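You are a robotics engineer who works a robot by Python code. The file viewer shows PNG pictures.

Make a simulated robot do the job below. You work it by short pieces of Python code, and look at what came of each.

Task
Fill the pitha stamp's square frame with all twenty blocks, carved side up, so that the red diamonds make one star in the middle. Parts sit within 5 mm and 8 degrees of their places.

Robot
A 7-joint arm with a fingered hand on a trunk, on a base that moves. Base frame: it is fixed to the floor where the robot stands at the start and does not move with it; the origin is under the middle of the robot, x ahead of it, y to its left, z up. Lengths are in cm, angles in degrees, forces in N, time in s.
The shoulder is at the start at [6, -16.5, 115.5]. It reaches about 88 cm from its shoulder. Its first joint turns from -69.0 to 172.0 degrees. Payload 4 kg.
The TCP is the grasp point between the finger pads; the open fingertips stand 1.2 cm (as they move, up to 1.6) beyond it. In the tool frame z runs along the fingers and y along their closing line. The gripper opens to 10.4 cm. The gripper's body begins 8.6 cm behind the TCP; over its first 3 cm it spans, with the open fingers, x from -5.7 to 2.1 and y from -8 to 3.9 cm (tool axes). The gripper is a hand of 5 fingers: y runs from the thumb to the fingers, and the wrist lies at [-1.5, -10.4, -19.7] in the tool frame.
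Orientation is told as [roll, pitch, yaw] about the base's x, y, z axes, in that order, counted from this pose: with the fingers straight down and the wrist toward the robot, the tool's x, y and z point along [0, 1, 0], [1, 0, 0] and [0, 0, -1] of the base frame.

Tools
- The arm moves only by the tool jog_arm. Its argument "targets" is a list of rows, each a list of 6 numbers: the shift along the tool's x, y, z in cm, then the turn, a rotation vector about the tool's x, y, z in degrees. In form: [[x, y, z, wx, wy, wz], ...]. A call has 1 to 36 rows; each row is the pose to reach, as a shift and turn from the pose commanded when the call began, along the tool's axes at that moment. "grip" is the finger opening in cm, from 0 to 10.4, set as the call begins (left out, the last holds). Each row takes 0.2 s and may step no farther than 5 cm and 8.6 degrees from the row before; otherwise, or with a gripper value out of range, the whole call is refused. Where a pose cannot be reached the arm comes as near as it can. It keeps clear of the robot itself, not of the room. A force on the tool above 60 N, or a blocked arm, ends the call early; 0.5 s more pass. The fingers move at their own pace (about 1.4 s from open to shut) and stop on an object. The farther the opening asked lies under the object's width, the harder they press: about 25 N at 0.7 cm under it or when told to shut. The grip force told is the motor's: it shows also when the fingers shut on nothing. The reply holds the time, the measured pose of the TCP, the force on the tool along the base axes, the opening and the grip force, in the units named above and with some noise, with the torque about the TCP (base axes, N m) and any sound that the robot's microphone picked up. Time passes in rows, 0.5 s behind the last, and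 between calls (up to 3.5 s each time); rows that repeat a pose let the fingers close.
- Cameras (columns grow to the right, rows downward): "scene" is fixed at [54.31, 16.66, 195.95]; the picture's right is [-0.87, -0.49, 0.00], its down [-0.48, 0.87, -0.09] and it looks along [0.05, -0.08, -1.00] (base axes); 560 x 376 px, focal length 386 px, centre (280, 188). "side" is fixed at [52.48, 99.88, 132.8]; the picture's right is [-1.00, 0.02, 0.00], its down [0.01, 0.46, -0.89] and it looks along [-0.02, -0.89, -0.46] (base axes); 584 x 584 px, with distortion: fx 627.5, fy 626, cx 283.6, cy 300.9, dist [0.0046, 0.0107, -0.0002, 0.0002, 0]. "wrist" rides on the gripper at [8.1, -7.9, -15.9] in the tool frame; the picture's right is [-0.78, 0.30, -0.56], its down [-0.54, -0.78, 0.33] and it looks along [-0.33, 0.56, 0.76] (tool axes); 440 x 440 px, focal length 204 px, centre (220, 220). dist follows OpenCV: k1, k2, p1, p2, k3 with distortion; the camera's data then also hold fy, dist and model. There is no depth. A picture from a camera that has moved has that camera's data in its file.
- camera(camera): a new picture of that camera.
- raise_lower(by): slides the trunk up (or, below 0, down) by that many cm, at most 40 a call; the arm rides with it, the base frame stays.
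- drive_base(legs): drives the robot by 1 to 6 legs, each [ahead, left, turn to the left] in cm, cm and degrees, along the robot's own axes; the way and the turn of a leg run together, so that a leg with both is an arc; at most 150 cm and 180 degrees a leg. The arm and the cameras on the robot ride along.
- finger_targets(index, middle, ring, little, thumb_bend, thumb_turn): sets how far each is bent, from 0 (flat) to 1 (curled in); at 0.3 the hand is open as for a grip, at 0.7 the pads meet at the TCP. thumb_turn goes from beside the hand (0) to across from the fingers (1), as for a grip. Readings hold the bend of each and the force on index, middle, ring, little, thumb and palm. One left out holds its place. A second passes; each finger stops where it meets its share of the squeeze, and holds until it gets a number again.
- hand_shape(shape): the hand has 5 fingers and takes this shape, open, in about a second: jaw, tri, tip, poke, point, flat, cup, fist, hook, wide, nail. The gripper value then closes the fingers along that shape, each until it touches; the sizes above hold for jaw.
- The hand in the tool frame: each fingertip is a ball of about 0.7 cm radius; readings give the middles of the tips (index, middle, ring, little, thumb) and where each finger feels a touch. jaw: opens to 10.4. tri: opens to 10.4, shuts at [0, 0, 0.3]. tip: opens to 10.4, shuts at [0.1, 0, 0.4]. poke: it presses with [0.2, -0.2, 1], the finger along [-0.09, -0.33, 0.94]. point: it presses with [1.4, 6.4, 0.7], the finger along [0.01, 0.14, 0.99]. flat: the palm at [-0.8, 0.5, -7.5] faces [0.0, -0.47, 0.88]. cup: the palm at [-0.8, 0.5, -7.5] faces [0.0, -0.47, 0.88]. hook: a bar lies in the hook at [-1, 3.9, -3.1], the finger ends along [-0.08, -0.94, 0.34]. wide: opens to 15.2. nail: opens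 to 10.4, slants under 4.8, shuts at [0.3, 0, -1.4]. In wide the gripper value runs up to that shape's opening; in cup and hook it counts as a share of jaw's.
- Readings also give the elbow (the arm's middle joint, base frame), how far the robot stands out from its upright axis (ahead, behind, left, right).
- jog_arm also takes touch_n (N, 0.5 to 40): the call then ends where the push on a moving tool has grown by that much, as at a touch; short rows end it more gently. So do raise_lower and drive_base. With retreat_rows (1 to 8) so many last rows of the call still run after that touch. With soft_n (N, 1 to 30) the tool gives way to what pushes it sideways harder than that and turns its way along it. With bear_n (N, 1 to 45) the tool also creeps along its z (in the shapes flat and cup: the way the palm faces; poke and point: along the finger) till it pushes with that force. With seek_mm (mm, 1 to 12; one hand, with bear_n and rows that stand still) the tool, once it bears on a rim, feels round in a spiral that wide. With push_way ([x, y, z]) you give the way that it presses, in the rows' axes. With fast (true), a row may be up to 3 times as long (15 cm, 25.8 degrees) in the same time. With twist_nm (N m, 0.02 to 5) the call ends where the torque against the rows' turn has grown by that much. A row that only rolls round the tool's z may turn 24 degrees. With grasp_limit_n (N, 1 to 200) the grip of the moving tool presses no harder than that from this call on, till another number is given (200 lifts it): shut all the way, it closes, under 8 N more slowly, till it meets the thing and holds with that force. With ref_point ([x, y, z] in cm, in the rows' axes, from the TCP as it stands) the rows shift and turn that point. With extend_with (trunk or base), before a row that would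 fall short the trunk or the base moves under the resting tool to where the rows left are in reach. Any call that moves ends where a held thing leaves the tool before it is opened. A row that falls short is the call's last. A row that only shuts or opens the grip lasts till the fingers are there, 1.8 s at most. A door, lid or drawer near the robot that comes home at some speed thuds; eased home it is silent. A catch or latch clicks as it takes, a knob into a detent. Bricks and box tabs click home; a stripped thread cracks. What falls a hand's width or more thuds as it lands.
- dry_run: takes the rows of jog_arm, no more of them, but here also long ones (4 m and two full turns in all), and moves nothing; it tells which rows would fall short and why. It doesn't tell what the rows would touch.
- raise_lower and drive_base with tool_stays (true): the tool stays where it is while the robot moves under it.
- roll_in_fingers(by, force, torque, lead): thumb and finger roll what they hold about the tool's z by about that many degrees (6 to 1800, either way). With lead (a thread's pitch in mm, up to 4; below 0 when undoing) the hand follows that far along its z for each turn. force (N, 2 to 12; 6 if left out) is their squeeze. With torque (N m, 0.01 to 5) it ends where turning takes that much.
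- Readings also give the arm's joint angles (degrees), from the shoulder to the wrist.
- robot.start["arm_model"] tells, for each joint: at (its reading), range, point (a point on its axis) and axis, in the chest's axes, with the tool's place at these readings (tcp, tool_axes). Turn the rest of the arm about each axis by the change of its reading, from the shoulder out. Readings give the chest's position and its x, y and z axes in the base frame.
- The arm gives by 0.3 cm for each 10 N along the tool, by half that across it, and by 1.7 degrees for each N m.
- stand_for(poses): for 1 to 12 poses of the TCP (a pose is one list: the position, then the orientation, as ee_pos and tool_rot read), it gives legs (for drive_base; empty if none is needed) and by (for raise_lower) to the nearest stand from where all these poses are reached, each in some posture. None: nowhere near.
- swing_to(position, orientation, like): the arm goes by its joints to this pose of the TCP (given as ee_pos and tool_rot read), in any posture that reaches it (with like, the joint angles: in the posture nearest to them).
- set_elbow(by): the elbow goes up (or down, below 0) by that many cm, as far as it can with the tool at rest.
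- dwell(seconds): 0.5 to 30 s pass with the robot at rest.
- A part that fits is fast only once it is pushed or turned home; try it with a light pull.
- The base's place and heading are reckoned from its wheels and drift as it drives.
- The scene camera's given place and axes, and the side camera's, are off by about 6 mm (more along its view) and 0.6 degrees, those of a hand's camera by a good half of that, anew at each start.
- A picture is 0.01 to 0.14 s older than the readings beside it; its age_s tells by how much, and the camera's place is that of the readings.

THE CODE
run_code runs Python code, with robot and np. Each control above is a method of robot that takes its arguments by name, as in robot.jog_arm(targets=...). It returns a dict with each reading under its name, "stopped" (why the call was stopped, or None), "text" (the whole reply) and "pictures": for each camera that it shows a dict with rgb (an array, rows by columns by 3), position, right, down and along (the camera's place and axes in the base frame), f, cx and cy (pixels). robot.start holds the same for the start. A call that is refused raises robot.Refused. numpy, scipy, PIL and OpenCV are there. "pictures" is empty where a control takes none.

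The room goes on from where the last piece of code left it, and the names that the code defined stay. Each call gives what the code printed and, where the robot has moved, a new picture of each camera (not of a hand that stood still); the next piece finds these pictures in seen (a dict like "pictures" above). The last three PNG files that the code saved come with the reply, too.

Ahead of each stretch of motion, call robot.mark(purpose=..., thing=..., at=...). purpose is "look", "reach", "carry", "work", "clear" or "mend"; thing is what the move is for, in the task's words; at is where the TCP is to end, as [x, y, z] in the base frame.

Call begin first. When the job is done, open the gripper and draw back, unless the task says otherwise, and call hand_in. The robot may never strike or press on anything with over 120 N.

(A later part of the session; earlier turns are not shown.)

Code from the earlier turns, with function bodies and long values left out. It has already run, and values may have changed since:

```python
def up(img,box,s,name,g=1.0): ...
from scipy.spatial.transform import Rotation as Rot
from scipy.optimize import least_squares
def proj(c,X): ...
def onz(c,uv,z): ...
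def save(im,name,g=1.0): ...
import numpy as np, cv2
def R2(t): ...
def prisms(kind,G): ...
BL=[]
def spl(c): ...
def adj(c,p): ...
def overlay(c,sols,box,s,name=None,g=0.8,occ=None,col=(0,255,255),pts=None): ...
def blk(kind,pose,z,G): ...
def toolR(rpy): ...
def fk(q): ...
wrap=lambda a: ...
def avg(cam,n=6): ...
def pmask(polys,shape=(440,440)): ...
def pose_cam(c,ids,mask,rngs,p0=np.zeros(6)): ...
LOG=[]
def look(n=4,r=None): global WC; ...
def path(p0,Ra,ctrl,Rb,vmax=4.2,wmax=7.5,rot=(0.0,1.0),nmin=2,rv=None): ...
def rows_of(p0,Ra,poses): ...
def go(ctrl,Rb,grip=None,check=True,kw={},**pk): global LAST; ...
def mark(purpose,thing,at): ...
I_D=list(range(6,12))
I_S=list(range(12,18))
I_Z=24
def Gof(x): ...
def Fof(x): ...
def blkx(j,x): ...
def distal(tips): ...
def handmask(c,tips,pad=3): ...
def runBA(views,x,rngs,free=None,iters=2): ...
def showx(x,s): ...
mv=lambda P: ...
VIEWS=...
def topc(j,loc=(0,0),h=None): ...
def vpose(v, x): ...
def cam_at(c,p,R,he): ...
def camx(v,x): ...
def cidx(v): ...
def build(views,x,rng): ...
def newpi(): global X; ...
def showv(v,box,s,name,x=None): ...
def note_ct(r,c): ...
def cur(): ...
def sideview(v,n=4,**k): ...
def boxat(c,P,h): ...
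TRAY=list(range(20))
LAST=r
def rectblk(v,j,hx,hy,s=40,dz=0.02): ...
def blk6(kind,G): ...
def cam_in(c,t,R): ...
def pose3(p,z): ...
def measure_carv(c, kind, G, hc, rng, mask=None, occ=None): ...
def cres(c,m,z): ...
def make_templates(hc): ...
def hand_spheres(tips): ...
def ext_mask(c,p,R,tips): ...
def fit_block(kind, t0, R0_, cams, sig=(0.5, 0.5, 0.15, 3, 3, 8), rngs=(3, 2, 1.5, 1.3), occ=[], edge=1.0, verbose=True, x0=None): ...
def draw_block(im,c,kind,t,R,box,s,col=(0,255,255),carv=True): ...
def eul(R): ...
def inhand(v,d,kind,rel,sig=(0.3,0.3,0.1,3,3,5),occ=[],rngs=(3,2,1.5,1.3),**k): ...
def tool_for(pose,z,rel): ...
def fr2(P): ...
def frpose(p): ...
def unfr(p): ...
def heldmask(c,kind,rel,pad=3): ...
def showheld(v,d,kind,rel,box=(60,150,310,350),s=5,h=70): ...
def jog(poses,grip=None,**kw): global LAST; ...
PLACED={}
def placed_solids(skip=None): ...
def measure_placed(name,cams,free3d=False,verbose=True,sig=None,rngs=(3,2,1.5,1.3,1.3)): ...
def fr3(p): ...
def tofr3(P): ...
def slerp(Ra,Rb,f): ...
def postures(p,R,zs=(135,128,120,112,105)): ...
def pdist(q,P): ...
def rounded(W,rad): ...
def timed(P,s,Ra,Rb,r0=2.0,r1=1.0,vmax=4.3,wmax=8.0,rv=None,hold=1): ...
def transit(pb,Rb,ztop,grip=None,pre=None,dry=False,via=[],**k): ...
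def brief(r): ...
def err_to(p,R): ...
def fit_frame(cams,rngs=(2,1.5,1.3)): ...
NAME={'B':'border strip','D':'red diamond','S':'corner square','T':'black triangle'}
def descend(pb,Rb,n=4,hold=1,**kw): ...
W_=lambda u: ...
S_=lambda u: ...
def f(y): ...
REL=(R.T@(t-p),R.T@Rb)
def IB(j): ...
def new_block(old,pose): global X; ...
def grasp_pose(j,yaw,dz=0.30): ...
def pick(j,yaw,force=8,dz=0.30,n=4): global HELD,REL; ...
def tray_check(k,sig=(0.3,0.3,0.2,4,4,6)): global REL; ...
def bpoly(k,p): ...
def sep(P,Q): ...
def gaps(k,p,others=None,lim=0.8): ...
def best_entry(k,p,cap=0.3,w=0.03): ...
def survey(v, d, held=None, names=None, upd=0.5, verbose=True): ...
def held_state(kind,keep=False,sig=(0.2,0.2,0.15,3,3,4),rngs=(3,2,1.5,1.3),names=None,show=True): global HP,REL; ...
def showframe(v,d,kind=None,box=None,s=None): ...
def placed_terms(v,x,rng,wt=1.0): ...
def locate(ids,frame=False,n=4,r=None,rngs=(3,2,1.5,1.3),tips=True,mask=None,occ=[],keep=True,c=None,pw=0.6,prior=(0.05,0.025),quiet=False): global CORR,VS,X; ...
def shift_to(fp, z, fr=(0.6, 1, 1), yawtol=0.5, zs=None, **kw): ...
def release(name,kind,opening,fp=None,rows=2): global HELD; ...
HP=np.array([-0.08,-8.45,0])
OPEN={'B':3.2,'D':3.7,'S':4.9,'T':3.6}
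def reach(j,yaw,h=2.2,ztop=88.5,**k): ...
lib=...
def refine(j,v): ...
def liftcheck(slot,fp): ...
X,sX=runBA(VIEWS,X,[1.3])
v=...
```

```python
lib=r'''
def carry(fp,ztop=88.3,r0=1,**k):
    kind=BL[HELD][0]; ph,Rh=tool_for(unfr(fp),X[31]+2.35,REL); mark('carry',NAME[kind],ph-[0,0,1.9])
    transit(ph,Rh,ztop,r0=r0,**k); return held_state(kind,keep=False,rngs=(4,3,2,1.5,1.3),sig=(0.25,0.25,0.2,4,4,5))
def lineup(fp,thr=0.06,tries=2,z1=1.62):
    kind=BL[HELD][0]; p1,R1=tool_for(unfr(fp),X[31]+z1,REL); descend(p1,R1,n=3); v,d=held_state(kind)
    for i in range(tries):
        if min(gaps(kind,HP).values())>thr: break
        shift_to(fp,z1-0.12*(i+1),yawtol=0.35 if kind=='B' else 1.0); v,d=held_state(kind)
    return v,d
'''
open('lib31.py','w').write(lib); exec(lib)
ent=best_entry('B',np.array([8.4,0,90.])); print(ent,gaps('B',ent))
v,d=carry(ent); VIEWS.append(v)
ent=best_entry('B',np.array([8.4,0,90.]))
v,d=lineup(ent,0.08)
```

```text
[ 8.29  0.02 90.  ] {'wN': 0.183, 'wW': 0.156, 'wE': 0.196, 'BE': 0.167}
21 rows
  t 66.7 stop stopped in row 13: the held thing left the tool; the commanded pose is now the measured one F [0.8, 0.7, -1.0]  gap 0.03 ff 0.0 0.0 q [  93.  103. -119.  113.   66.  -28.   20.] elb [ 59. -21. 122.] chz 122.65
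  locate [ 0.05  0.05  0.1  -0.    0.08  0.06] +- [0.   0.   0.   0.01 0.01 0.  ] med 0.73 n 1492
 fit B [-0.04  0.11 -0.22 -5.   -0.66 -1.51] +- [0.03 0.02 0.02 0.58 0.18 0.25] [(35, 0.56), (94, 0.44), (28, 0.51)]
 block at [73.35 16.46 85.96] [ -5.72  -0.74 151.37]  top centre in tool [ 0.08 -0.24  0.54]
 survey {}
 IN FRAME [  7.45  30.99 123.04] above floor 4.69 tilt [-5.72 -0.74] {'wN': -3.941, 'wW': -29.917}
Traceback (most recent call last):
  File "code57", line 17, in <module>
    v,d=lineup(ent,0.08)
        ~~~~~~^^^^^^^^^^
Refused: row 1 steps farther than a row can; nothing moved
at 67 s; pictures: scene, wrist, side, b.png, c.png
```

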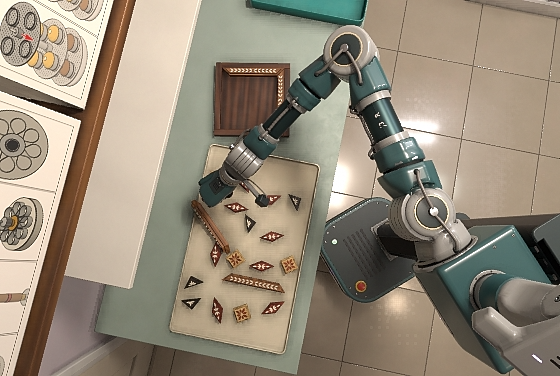

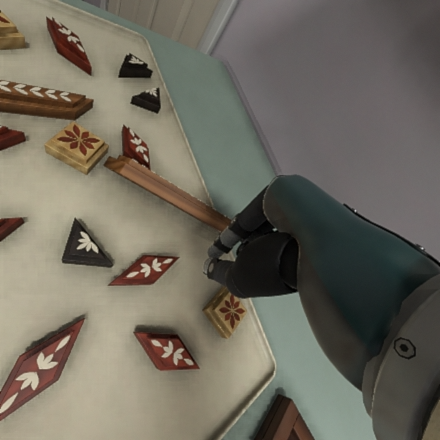

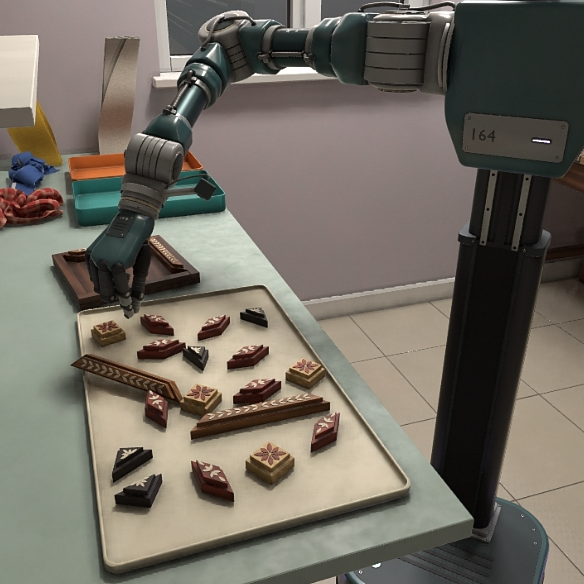

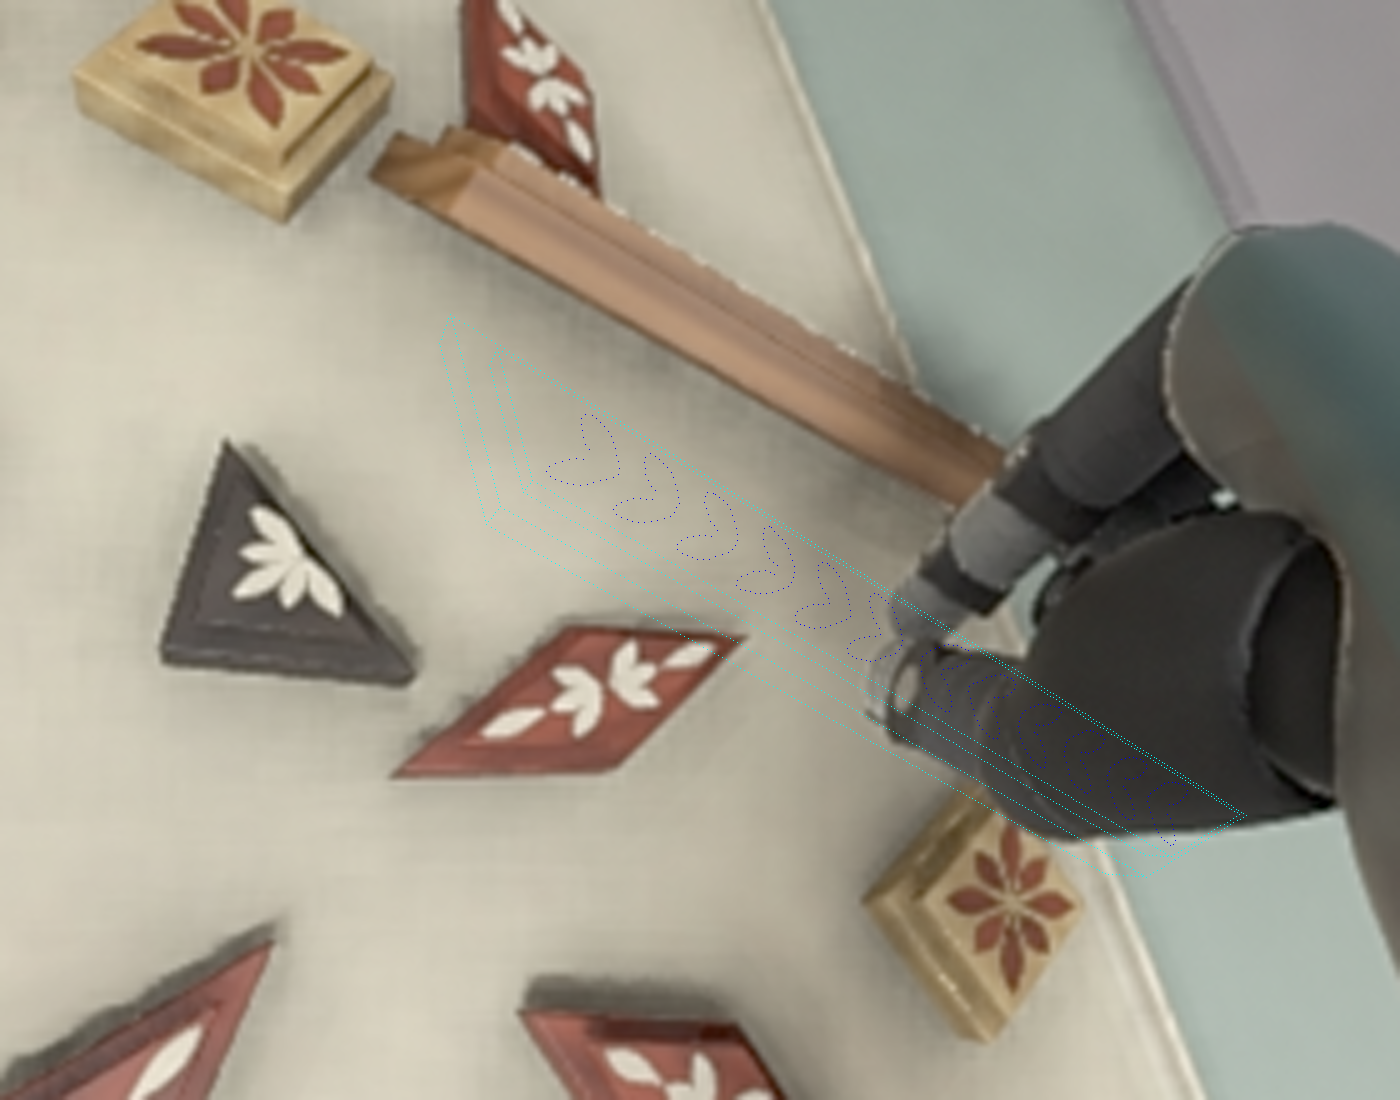

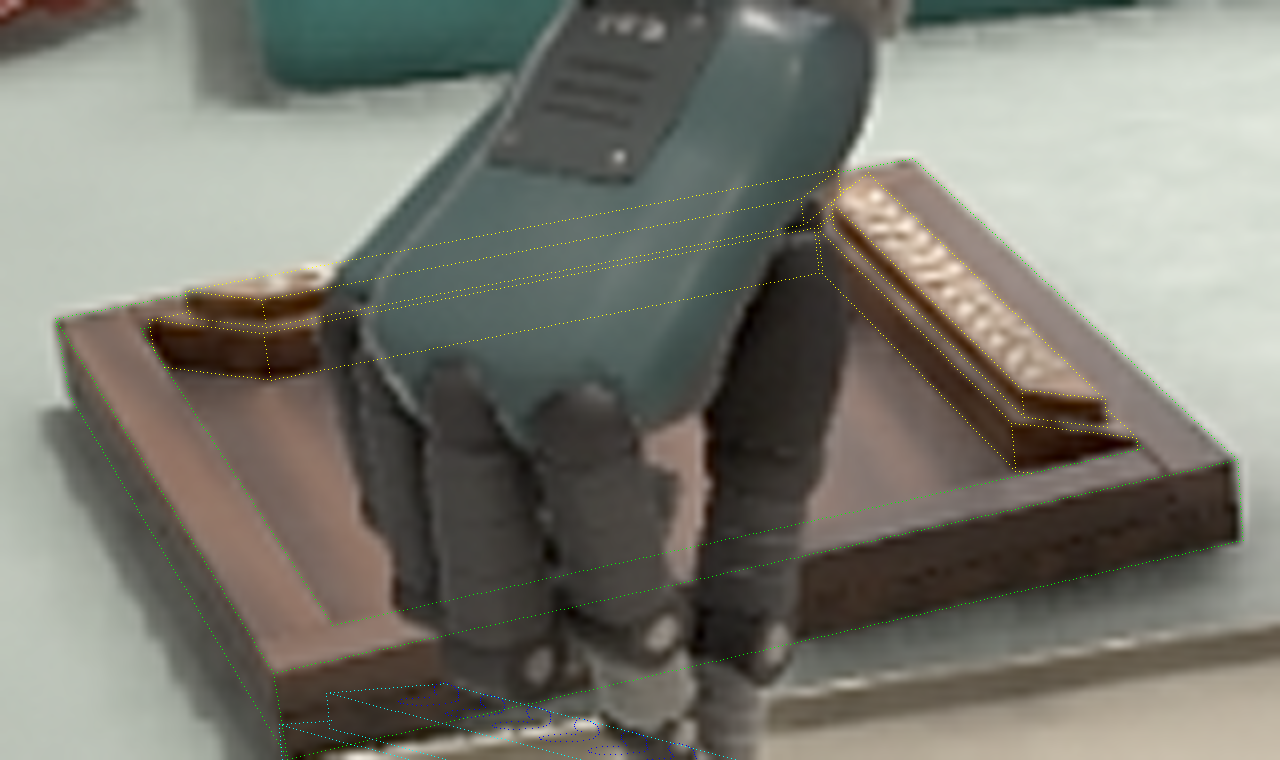

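```python
VIEWS[:]=[q for q in VIEWS if q is not v]
for i,(rows,a,rr) in enumerate(LOG):
    if rr['finger forces'][4]>1: print(i,rr['time'],'gap',rr['finger_gap'],'gf',rr['grip_force'],'ff',rr['finger forces'],'bend',rr['bend'],'tips',rr['fingertips'][0],rr['fingertips'][4],'mid',rr['fingertips'][1],'touch',rr.get('touch',[0]*5)[0],rr.get('touch',[0]*5)[4])
print(LAST['text'])
Sm=avg('scene',8); Dm=avg('side',8); Wm=look(6,LAST)
up(Dm['rgb'],(60,310,260,440),7,'a.png',0.7); up(Wm['rgb'],(20,100,280,340),5,'b.png',0.8); up(Sm['rgb'],(170,165,290,285),9,'c.png',0.8)
```

```text
2 13.1 gap 1.38 gf 7.4 ff [7.4, 0.1, 0.1, 0.0, 7.3, 0.0] bend [0.66, 1.0, 1.0, 1.0, 0.64, 1.0] tips [0.15, 1.25, 0.46] [0.02, -1.4, 0.25] mid [-0.84, -0.4, -5.77] touch [0.1, 0.72, 0.38] [0.07, -0.83, 0.38]
3 16.7 gap 1.27 gf 8.1 ff [6.4, 0.0, 0.1, 0.1, 6.3, 0.0] bend [0.66, 1.0, 1.0, 1.0, 0.64, 1.0] tips [0.07, 1.09, 0.38] [0.06, -1.35, 0.24] mid [-0.79, -0.24, -5.76] touch [0.11, 0.68, 0.41] [0.06, -0.77, 0.25]
4 18.6 gap 1.27 gf 8.1 ff [6.4, 0.0, 0.1, 0.1, 6.3, 0.0] bend [0.66, 1.0, 1.0, 1.0, 0.64, 1.0] tips [0.07, 1.09, 0.38] [0.06, -1.35, 0.24] mid [-0.79, -0.24, -5.76] touch [0.12, 0.69, 0.33] [0.06, -0.74, 0.29]
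5 20.0 gap 1.27 gf 8.0 ff [6.9, 0.0, 0.0, 0.0, 7.4, 0.1] bend [0.66, 1.0, 1.0, 1.0, 0.64, 1.0] tips [0.12, 1.18, 0.35] [0.07, -1.35, 0.11] mid [-0.79, -0.24, -5.76] touch [0.14, 0.83, 0.45] [-0.02, -0.8, 0.3]
6 21.6 gap 1.24 gf 8.0 ff [7.3, 0.0, 0.0, 0.1, 8.7, 0.1] bend [0.67, 1.0, 1.0, 1.0, 0.65, 1.0] tips [0.1, 1.03, 0.46] [0.0, -1.35, 0.29] mid [-0.79, -0.24, -5.76] touch [0.1, 0.72, 0.36] [0.12, -1.0, 0.5]
7 22.9 gap 1.23 gf 7.6 ff [7.3, 0.0, 0.1, 0.0, 6.9, 0.0] bend [0.67, 1.0, 1.0, 1.0, 0.65, 1.0] tips [0.1, 1.03, 0.46] [0.0, -1.35, 0.29] mid [-0.79, -0.24, -5.76] touch [0.08, 0.74, 0.31] [0.08, -0.94, 0.27]
8 23.9 gap 1.19 gf 7.9 ff [8.2, 0.0, 0.1, 0.0, 7.1, 0.0] bend [0.66, 1.0, 1.0, 1.0, 0.65, 1.0] tips [0.1, 1.03, 0.46] [0.0, -1.35, 0.29] mid [-0.79, -0.24, -5.76] touch [0.14, 0.74, 0.53] [0.0, -0.75, 0.32]
13 36.4 gap 0.98 gf 8.1 ff [5.8, 0.1, 0.0, 0.1, 6.2, 0.0] bend [0.66, 0.94, 0.96, 0.97, 0.66, 1.0] tips [0.13, 1.14, 0.38] [0.05, -1.51, 0.26] mid [-0.95, -0.43, -4.95] touch [0.12, 0.52, 0.54] [0.06, -0.93, 0.55]
14 37.5 gap 0.73 gf 7.5 ff [5.6, 0.0, 0.0, 0.0, 7.0, 0.0] bend [0.71, 1.0, 1.0, 1.0, 0.67, 1.0] tips [0.08, 0.5, 0.28] [-0.14, -1.14, 0.21] mid [-0.73, -0.4, -5.88] touch [0.11, 0.17, 0.48] [-0.23, -1.21, 0.94]
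15 39.0 gap 0.72 gf 7.7 ff [6.3, 0.0, 0.0, 0.0, 7.3, 0.0] bend [0.71, 1.0, 1.0, 1.0, 0.67, 1.0] tips [0.08, 0.5, 0.28] [-0.14, -1.14, 0.21] mid [-0.82, -0.27, -5.84] touch [0.13, 0.15, 0.44] [-0.34, -1.05, 1.01]
18 44.1 gap 1.54 gf 7.2 ff [6.5, 0.0, 0.0, 0.1, 6.8, 0.0] bend [0.65, 0.95, 0.97, 0.98, 0.65, 1.0] tips [0.07, 1.3, 0.28] [0.06, -1.28, 0.35] mid [-0.84, -0.34, -4.96] touch [0.06, 0.92, 0.31] [0.04, -0.72, 0.32]
19 45.1 gap 1.39 gf 8.1 ff [6.6, 0.0, 0.1, 0.2, 6.8, 0.0] bend [0.65, 1.0, 1.0, 1.0, 0.66, 1.0] tips [0.14, 1.39, 0.38] [-0.06, -1.14, 0.27] mid [-0.73, -0.28, -5.78] touch [0.11, 0.94, 0.45] [0.08, -0.69, 0.39]
20 48.5 gap 1.35 gf 8.3 ff [6.4, 0.1, 0.0, 0.0, 6.6, 0.0] bend [0.65, 1.0, 1.0, 1.0, 0.66, 1.0] tips [0.07, 1.23, 0.4] [0.13, -1.13, 0.35] mid [-0.83, -0.29, -5.86] touch [0.08, 0.9, 0.29] [0.11, -0.76, 0.34]
21 49.6 gap 1.35 gf 7.8 ff [6.4, 0.1, 0.0, 0.0, 6.5, 0.0] bend [0.65, 1.0, 1.0, 1.0, 0.66, 1.0] tips [0.07, 1.23, 0.4] [0.13, -1.13, 0.35] mid [-0.83, -0.29, -5.86] touch [0.17, 0.88, 0.31] [0.15, -0.63, 0.3]
22 50.3 gap 1.35 gf 8.1 ff [6.3, 0.0, 0.0, 0.0, 6.6, 0.1] bend [0.65, 1.0, 1.0, 1.0, 0.66, 1.0] tips [0.07, 1.23, 0.4] [0.13, -1.13, 0.35] mid [-0.83, -0.29, -5.86] touch [0.09, 0.98, 0.37] [0.07, -0.74, 0.28]
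23 51.5 gap 1.35 gf 7.6 ff [6.2, 0.1, 0.0, 0.0, 7.1, 0.1] bend [0.65, 1.0, 1.0, 1.0, 0.66, 1.0] tips [0.07, 1.23, 0.4] [0.13, -1.13, 0.35] mid [-0.83, -0.29, -5.86] touch [0.12, 0.9, 0.31] [0.12, -0.7, 0.26]
24 52.3 gap 1.34 gf 7.5 ff [6.3, 0.0, 0.0, 0.0, 7.1, 0.1] bend [0.65, 1.0, 1.0, 1.0, 0.66, 1.0] tips [0.07, 1.23, 0.4] [0.13, -1.13, 0.35] mid [-0.83, -0.29, -5.86] touch [0.08, 0.88, 0.36] [0.08, -0.7, 0.29]
28 62.9 gap 1.11 gf 8.3 ff [8.0, 0.1, 0.1, 0.0, 7.6, 0.0] bend [0.66, 0.97, 0.99, 1.0, 0.65, 1.0] tips [0.16, 1.22, 0.34] [-0.01, -1.36, 0.36] mid [-0.88, -0.39, -5.44] touch [0.05, 0.89, 0.56] [-0.03, -0.92, 0.39]
29 63.9 gap 0.96 gf 8.0 ff [7.8, 0.0, 0.1, 0.0, 8.0, 0.0] bend [0.66, 1.0, 1.0, 1.0, 0.66, 1.0] tips [0.16, 1.22, 0.34] [-0.01, -1.36, 0.36] mid [-0.86, -0.27, -5.8] touch [0.1, 0.73, 0.49] [0.02, -0.93, 0.35]
time: 66.7
ee_pos: [73.49, 16.55, 88.56]
tool_rot: [0.5, -1.7, 62.1]
contact_force: [0.8, 0.7, -1.0]
ft_torque: [-0.03, 0.02, 0.0]
finger_gap: 0.03
grip_force: 4.9
shape: tip
bend: [0.67, 0.93, 0.95, 0.96, 0.7, 1.0]
finger forces: [0.0, 0.0, 0.0, 0.1, 0.0, 0.0]
fingertips: [[0.1, 0.62, 0.47], [-0.9, -0.47, -4.72], [-2.53, -0.69, -5.63], [-3.6, -0.93, -6.22], [0.02, -0.67, 0.27]]
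joint angles: [92.7, 102.8, -119.0, 113.1, 65.5, -28.3, 19.6]
elbow: [58.73, -21.21, 121.68]
joints allow a turn about the tool's z of: [140.0, 0.0]
trunk travel left (down, up): [-72.2, 18.8]
robot x, y, heading: [15.75, 3.83, 59.6]
stands out: [44.3, 24.0, 24.0, 56.6]
chest position: [16.12, 3.94, 122.65]
chest axes: [[0.5072, 0.8618, -0.0024], [-0.8618, 0.5072, 0.0035], [0.0043, 0.0003, 1.0]]
stopped in row 13: the held thing left the tool; the commanded pose is now the measured one
at 67 s; pictures: a.png, b.png, c.png
```

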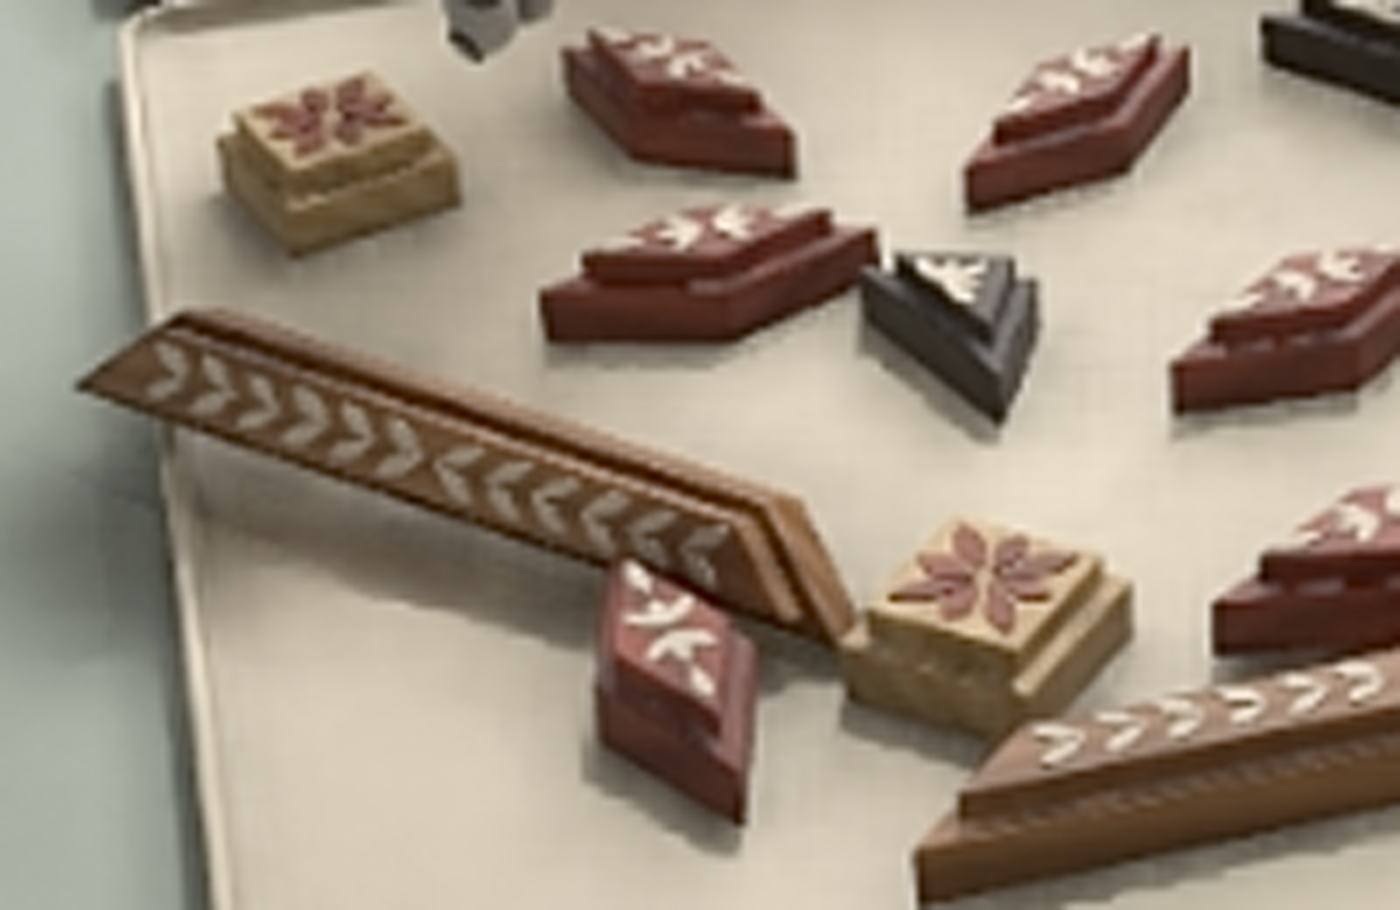

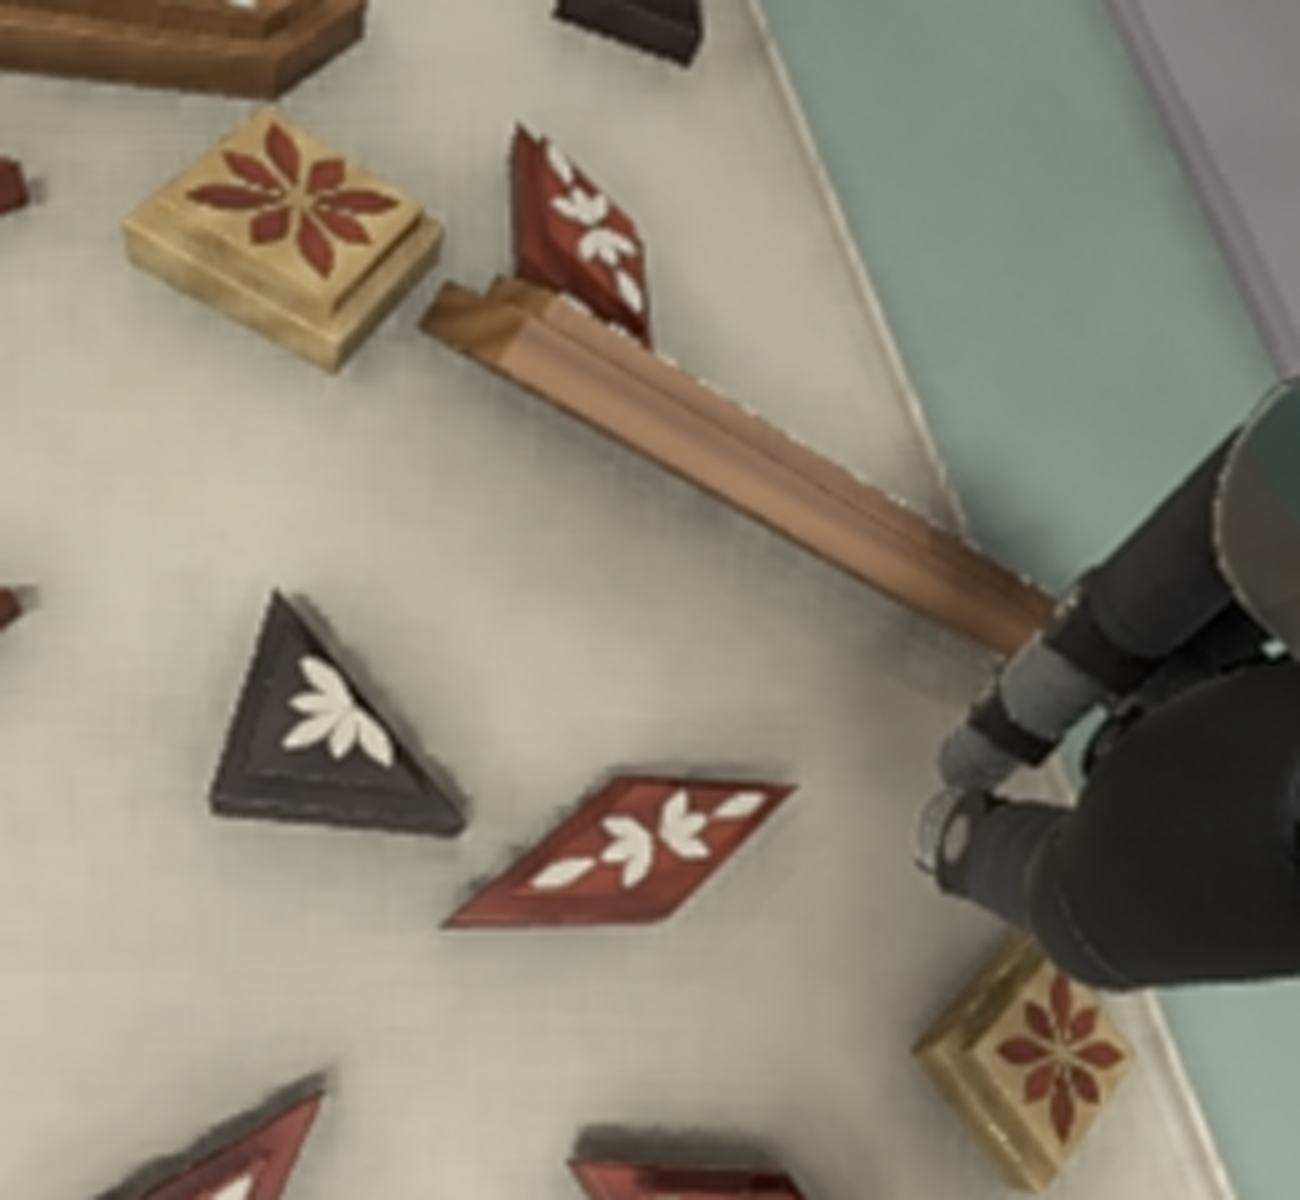

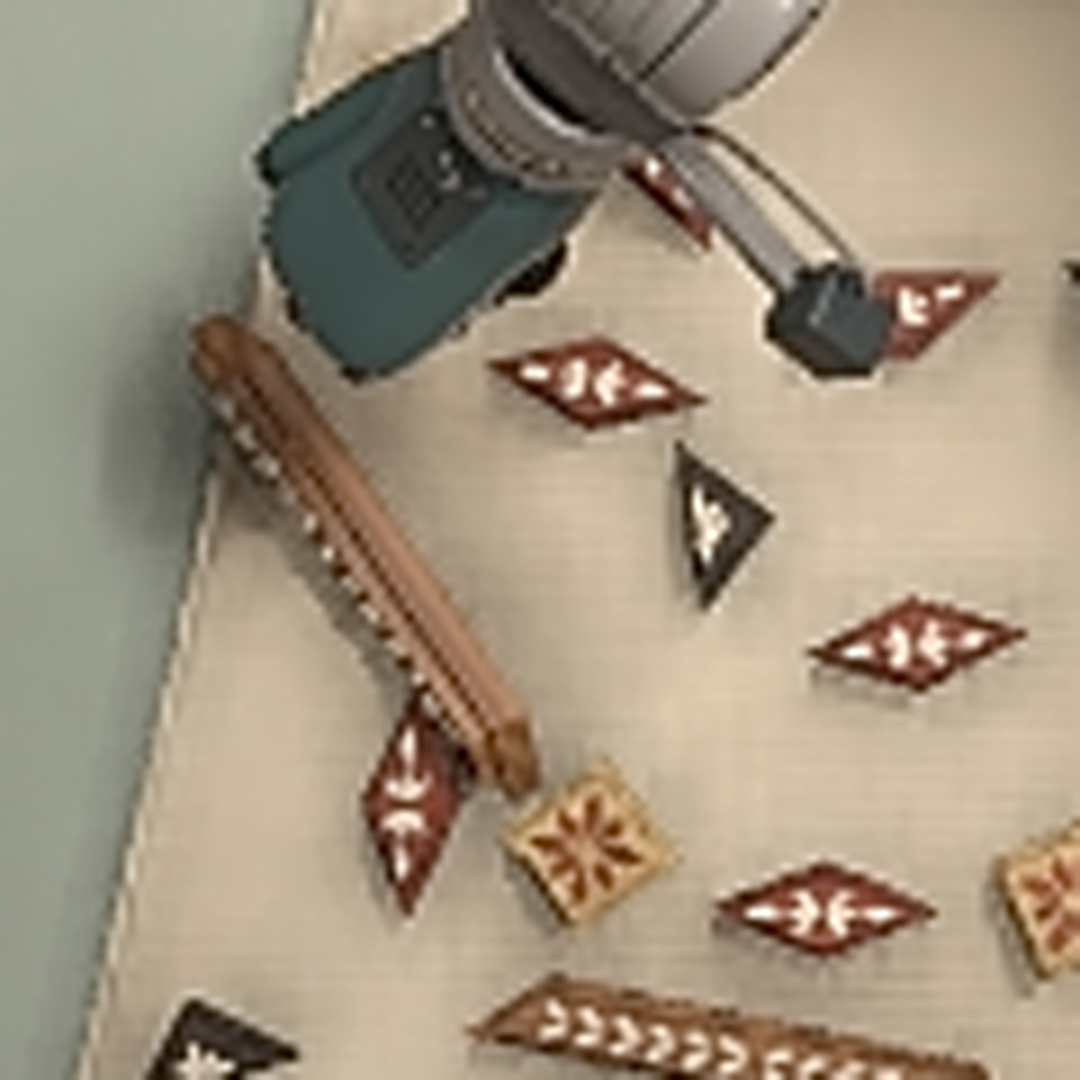

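```python
HELD=None
src=open('lib17.py').read().replace("brief(r); return r","brief(r)\n    if r['stopped'] and 'touch_n' not in kw or (r['stopped'] and 'left the tool' in r['stopped']): raise RuntimeError('stopped')\n    return r")
open('lib17.py','w').write(src); exec(src)
still=[0,1,3,5,6,7,8,10,11,12,14,15,18]
mk=pmask([[(95,150),(130,145),(260,215),(240,245),(100,175)]])
vm=locate(still,c=Wm,mask=mk,tips=False,keep=False,frame=False); cw=camx(vm,X)
cs=adj(Dm,X[I_D]); cc=adj(Sm,X[I_S]); spl(cs);spl(cc)
Gx=Gof(X); (Pb,_,h1),(Pt,_,h2)=prisms('B',Gx)
W_=lambda u:np.array(u)/5+(20,100); S_=lambda u:np.array(u)/7+(60,310)
obs=[(cs,np.r_[Pt[0],h2],S_((78,386))),(cs,np.r_[Pt[1],h2],S_((786,622))),(cs,np.r_[Pt[3],h2],S_((152,331))),(cs,np.r_[Pt[2],h2],S_((732,512))),(cs,np.r_[Pb[2],0],S_((800,497))),
(cw,np.r_[Pb[1],0],W_((418,321))),(cw,np.r_[Pb[1],h1],W_((446,284))),(cw,np.r_[Pb[2],0],W_((500,365))),(cw,np.r_[Pt[1],h2],W_((500,278)))]
def f(y):
    R=Rot.from_euler('xyz',y[3:],degrees=True).as_matrix(); return np.concatenate([proj(c_,R@P+y[:3])[0]-u for c_,P,u in obs])
o=least_squares(f,[71,24,82,90,0,151]); print(o.x,o.fun)
p,R=vpose(vm,X); ms=ext_mask(cs,p,R,Wm['tips']); mw=handmask(Wm,Wm['tips'])
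tB,RB=fit_block('B',o.x[:3],Rot.from_euler('xyz',o.x[3:],degrees=True).as_matrix(),[(cw,mw,1),(cs,ms,1)],sig=(1,1,1,10,10,10),occ=sum([blkx(j,X)[0] for j in (4,9)],[]))
print(tB,eul(RB)); print(np.c_[Pb,0*Pb[:,0]]@RB.T+tB-[0,0,X[I_Z]])
a=onz(cw,W_((277,592)),X[I_Z]+h1)[:2]; b=onz(cw,W_((463,815)),X[I_Z]+h1)[:2]; ap=onz(cw,W_((212,797)),X[I_Z]+h1)[:2]
n=ap-(a+b)/2; th=np.degrees(np.arctan2(n[1],n[0]))-90; init={13:np.r_[(a+b)/2+n/np.linalg.norm(n)*1.17,th]}
NEW={}
for j in (13,2,4,9,0,8,18):
    k=BL[j][0]; q0=init.get(j,X[IB(j)]); t,Rb=fit_block(k,*pose3(q0,X[I_Z]),[(cw,mw|mk,1),(cs,ms,1.2)],sig=(1,1,0.002,0.02,0.02,8),rngs=(5,4,3,2,1.5,1.3),verbose=False)
    q=np.r_[t[:2],eul(Rb)[2]]; dq=q-X[IB(j)]; dq[2]=wrap(dq[2]); print(j,k,q,dq); NEW[j]=q
box=(20,100,280,340); im=overlay(cw,sum([blk(BL[j][0],q,X[I_Z],Gx)[0] for j,q in NEW.items()],[]),box,5); save(draw_block(im,cw,'B',tB,RB,box,5),'b.png')
box=(60,310,260,440); im=overlay(cs,sum([blk(BL[j][0],q,X[I_Z],Gx)[0] for j,q in NEW.items()],[]),box,7); save(draw_block(im,cs,'B',tB,RB,box,7),'a.png')
```

```text
locate [ 0.05  0.05  0.11 -0.01  0.04  0.06] +- [0.   0.   0.   0.01 0.02 0.01] med 0.68 n 1083
[ 72.87  24.38  82.02  61.15   2.62 154.61] [-0.03 -0.12 -0.28 -0.62  0.4   0.16  0.39  0.95 -0.22 -0.25 -0.17  1.32  0.11 -0.55  0.34  0.06 -0.05 -0.88]
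 fit B [ 0.03 -0.02 -0.09  0.73 -0.62 -0.4 ] +- [0.   0.   0.   0.14 0.04 0.03] [(186, 0.74), (14, 0.88), (261, 0.36), (455, 0.41)]
[72.79 24.33 81.98] [ 61.84   2.67 153.87]
[[81.54 20.64  0.77]
 [64.6  28.95 -0.11]
 [66.1  27.01  2.02]
 [78.92 20.72  2.69]]
13 T [ 63.54  18.67 128.07] [ -1.68  -3.39 -29.92]
2 D [  69.89   17.3  -163.92] [ 0.27 -0.14 -1.54]
4 D [ 67.96  31.42 117.19] [0.   0.21 1.37]
9 S [ 62.19  29.84 154.82] [-0.01 -0.04 -0.19]
0 D [ 71.44   8.96 145.18] [-0.    0.01 -0.07]
8 S [ 78.76  11.56 125.35] [ 0.01 -0.01 -0.31]
18 B [  54.18   33.05 -162.35] [-0.02 -0.02  0.07]
at 67 s; pictures: b.png, a.png
```

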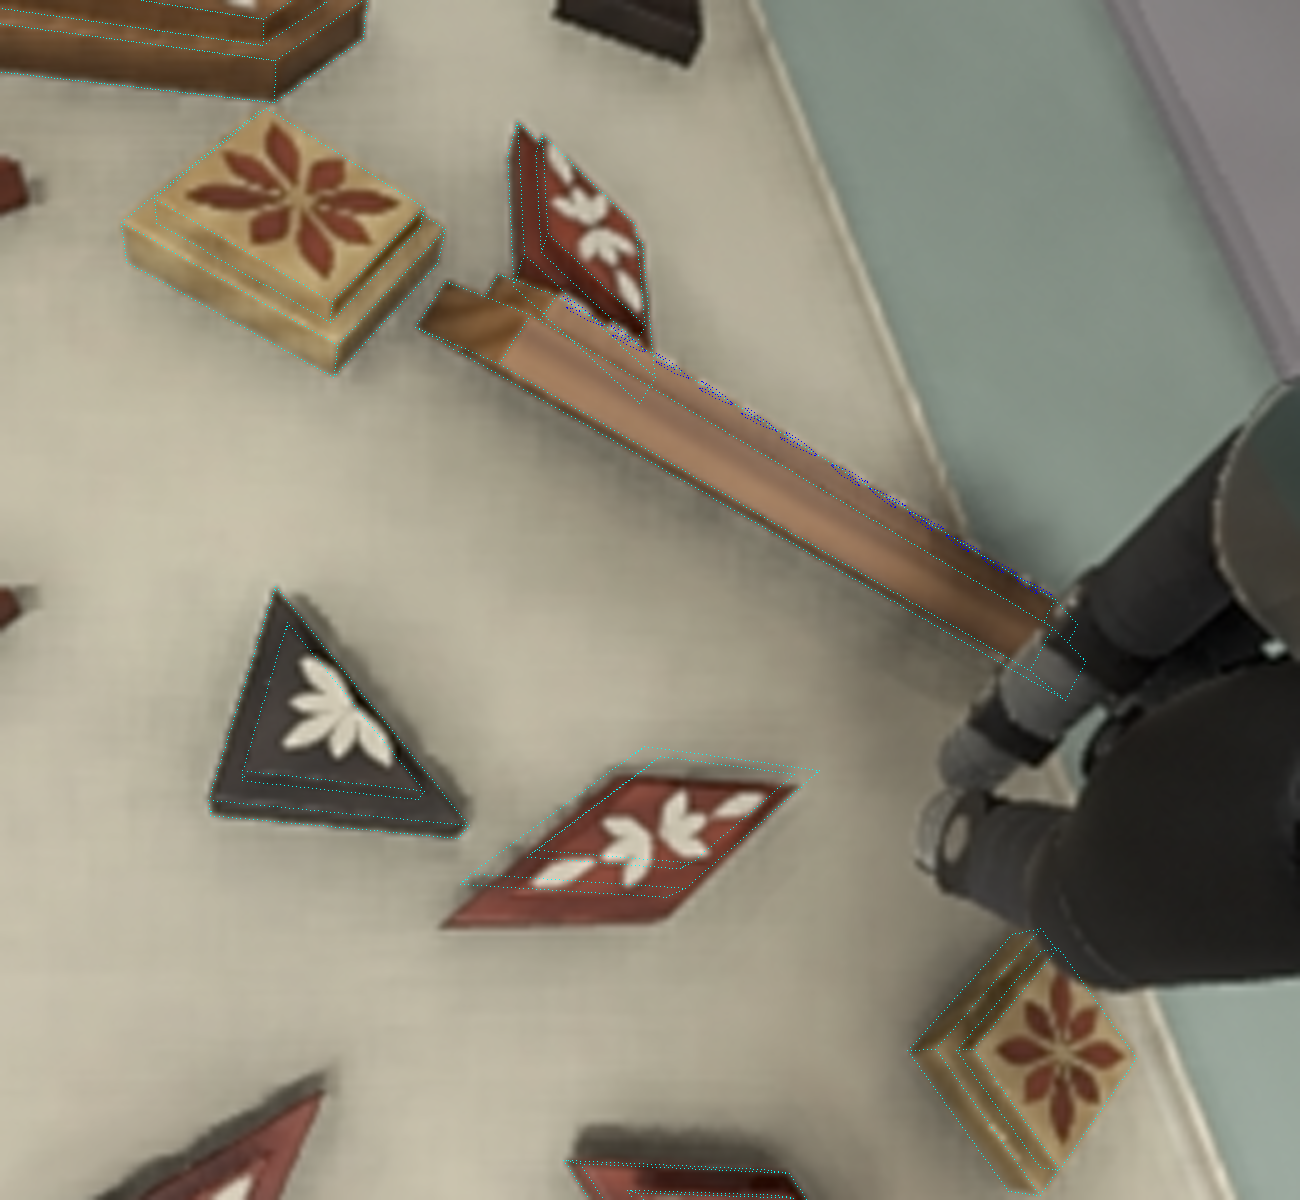

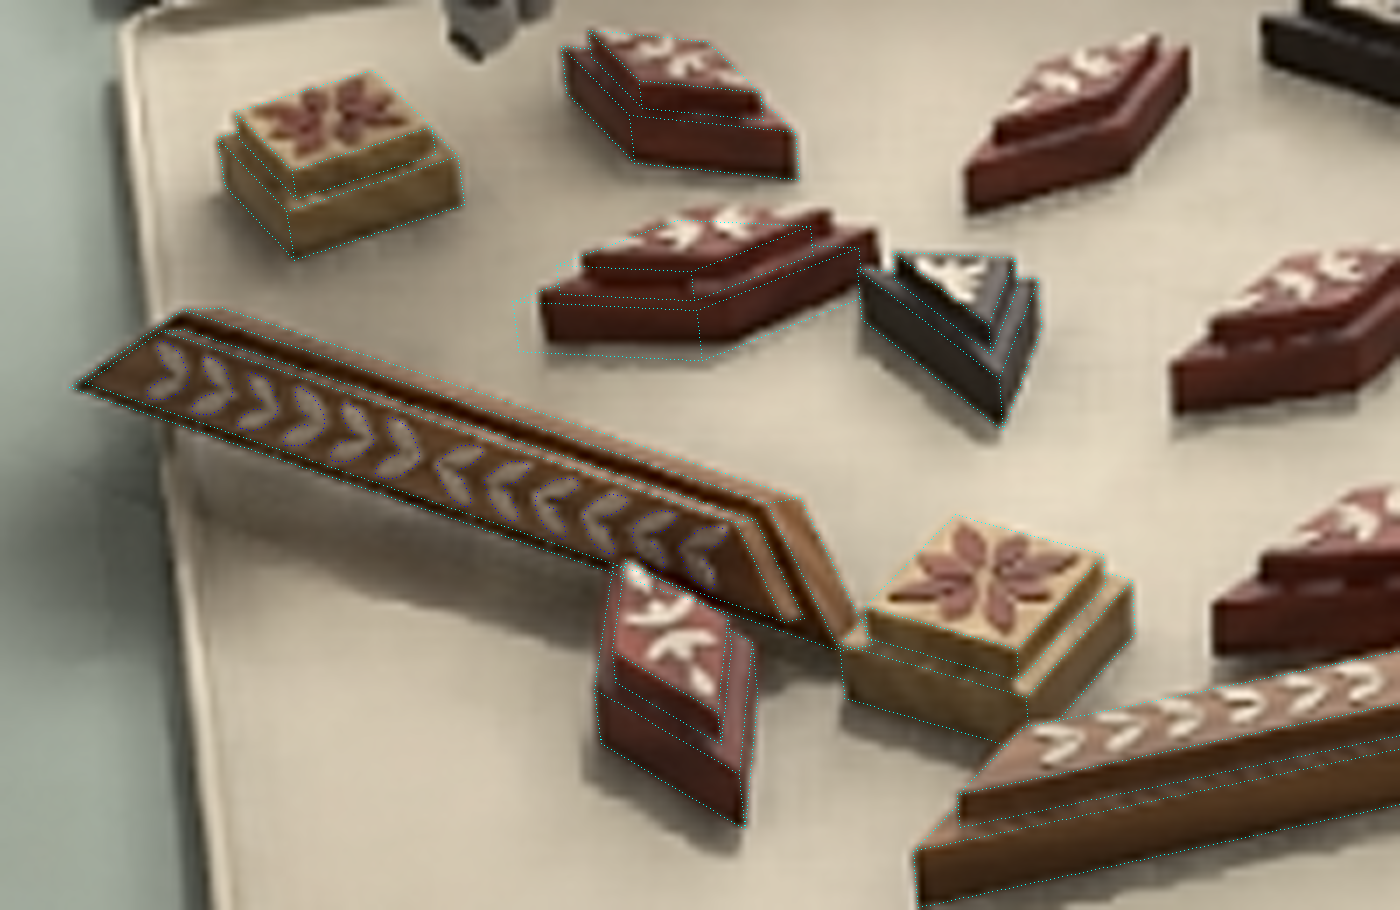

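```python
a=onz(cw,W_((797,785)),X[I_Z]+h1)[:2]; b=onz(cw,W_((440,928)),X[I_Z]+h1)[:2]; th=np.degrees(np.arctan2(*(b-a)[::-1]))
t,Rb=fit_block('D',*pose3(np.r_[(a+b)/2,th],X[I_Z]),[(cw,mw|mk,1),(cs,ms,1.2)],sig=(1,1,0.002,0.02,0.02,8),rngs=(4,3,2,1.5,1.3)); NEW[2]=np.r_[t[:2],eul(Rb)[2]]; print(NEW[2])
ID={}
for j in (13,2,4): ID[j]=new_block(j,NEW[j]); TRAY.remove(j); TRAY.append(ID[j])
print(ID,TRAY)
E0,E1=np.c_[Pb,0*Pb[:,0]][:2]@RB.T+tB; piv=(E0+E1)/2; yw=eul(RB)[2]-90; sdir=np.r_[-R2(yw)@[1,0],0]
Rp=toolR([0,0,yw]); ti=np.array([0.07,2.58,0.38])
at=lambda s,h: piv+sdir*s+[0,0,h]-Rp@ti
mark('mend','border strip',at(-0.8,2.75))
r=transit(at(-2.45,2.35),Rp,88.7,grip=3.8,r0=0.3,r1=3)
c=look(3,LAST); v=locate(still,c=c,tips=False,keep=False); d=sideview(v,3); err_to(at(-2.45,2.35),Rp)
box=(60,140,320,350); save(draw_block(overlay(camx(v,X),None,box,5),camx(v,X),'B',tB,RB,box,5),'b.png')
```

```text
fit D [-0.11 -0.02  0.   -0.   -0.   -0.78] +- [0.   0.   0.   0.02 0.02 0.08] [(146, 0.34), (136, 0.24), (71, 0.6), (39, 0.31)]
[  69.46   16.72 -160.05]
{13: 21, 2: 22, 4: 23} [0, 1, 3, 5, 6, 7, 8, 9, 10, 11, 12, 14, 15, 18, 21, 22, 23]
7 rows
  t 68.3   F [0.2, -0.4, -0.4]  gap 3.82 ff 0.0 0.0 q [  87.   84. -121.  105.   50.  -25.   44.] elb [ 64. -12. 121.] chz 122.61
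  locate [-0.06  0.    0.06  0.03  0.04 -0.05] +- [0.   0.   0.   0.01 0.02 0.01] med 0.59 n 839
  error in tool axes [ 0.   -0.1  -0.02] [-0.06  0.08  0.12]
at 68 s; pictures: scene, wrist, side, b.png
```

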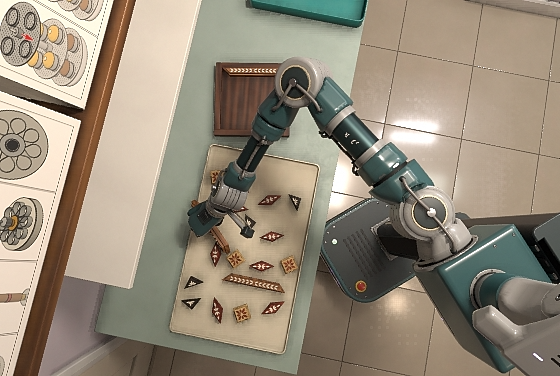

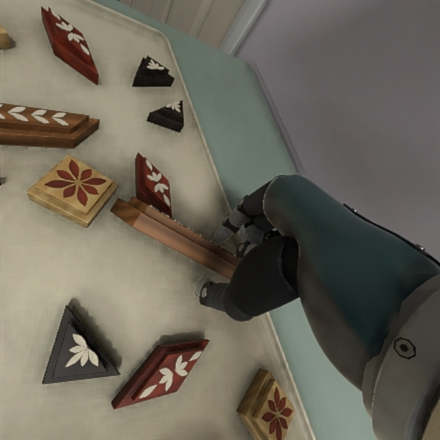

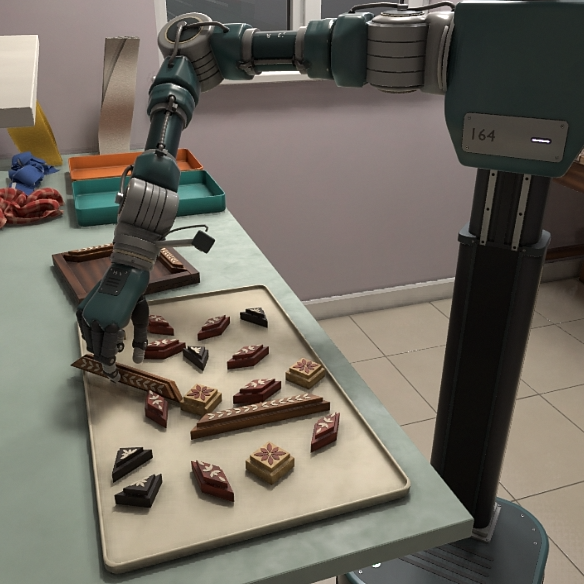

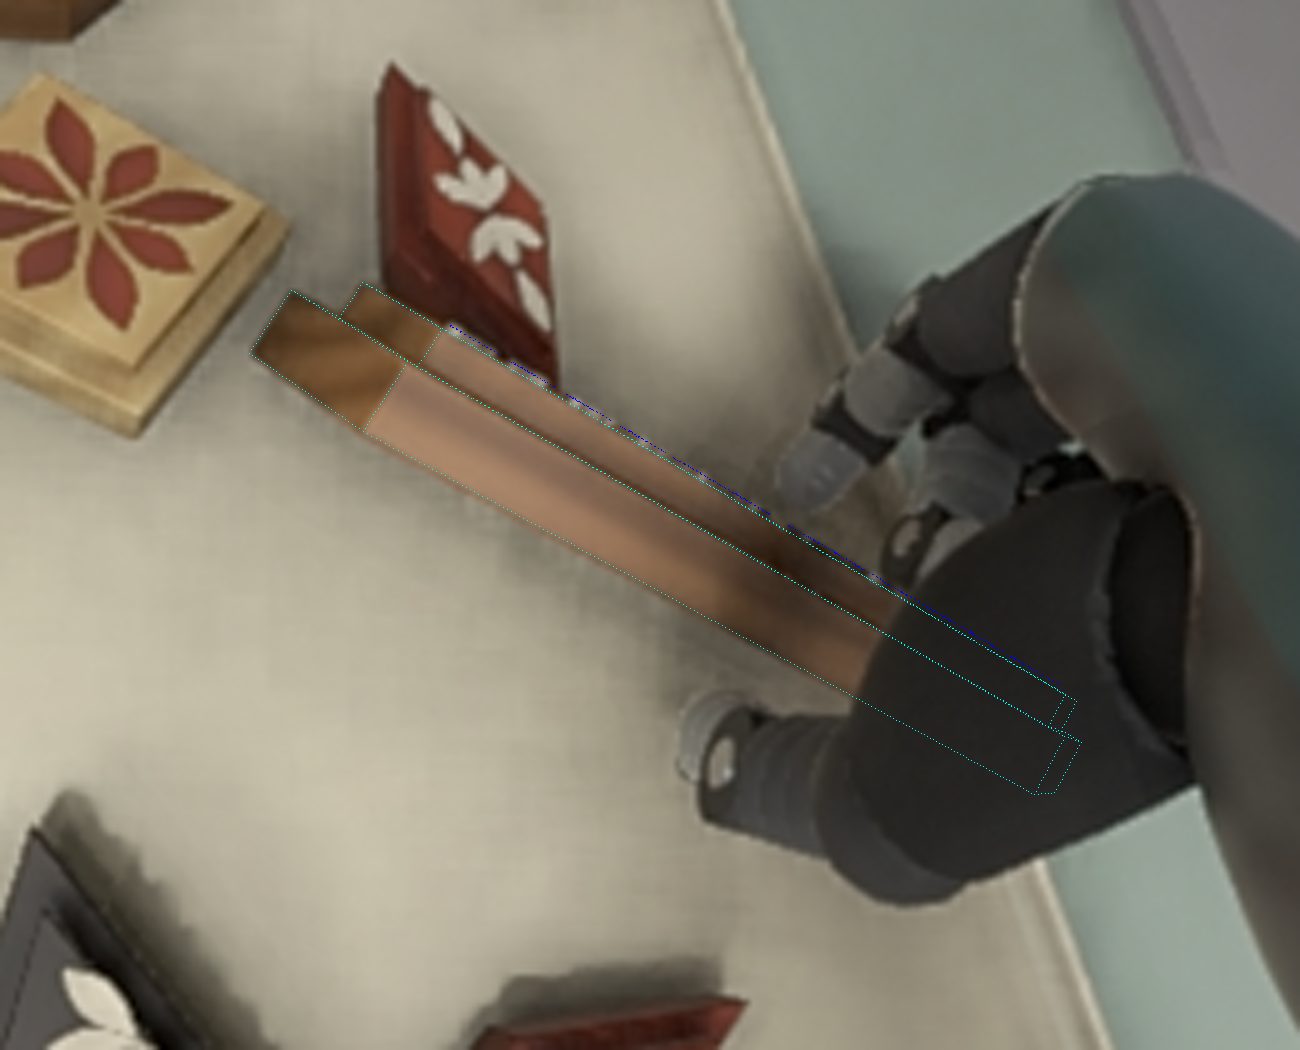

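```python
r=jog([(at(s,h),Rp) for s,h in [(-2.1,2.35),(-1.75,2.42),(-1.45,2.56),(-1.15,2.68),(-0.85,2.77),(-0.6,2.83),(-0.6,2.83),(-0.6,2.83)]])
c=look(3,LAST); v=locate(still,c=c,tips=False,keep=False); d=sideview(v,3)
up(c['rgb'],(60,140,320,350),5,'b.png',0.7); up(d['c']['rgb'],(60,310,260,440),7,'a.png',0.7)
```

```text
8 rows
  t 70.0   F [0.2, 0.1, 0.4] [0.46, -0.4, -0.01] gap 3.82 ff 0.0 0.0 q [  87.   87. -121.  108.   49.  -25.   42.] elb [ 64. -14. 121.] chz 122.61
  locate [-0.01  0.01 -0.13  0.    0.08 -0.  ] +- [0.   0.   0.   0.01 0.01 0.01] med 0.66 n 951
at 70 s; pictures: scene, wrist, side, b.png, a.png
```

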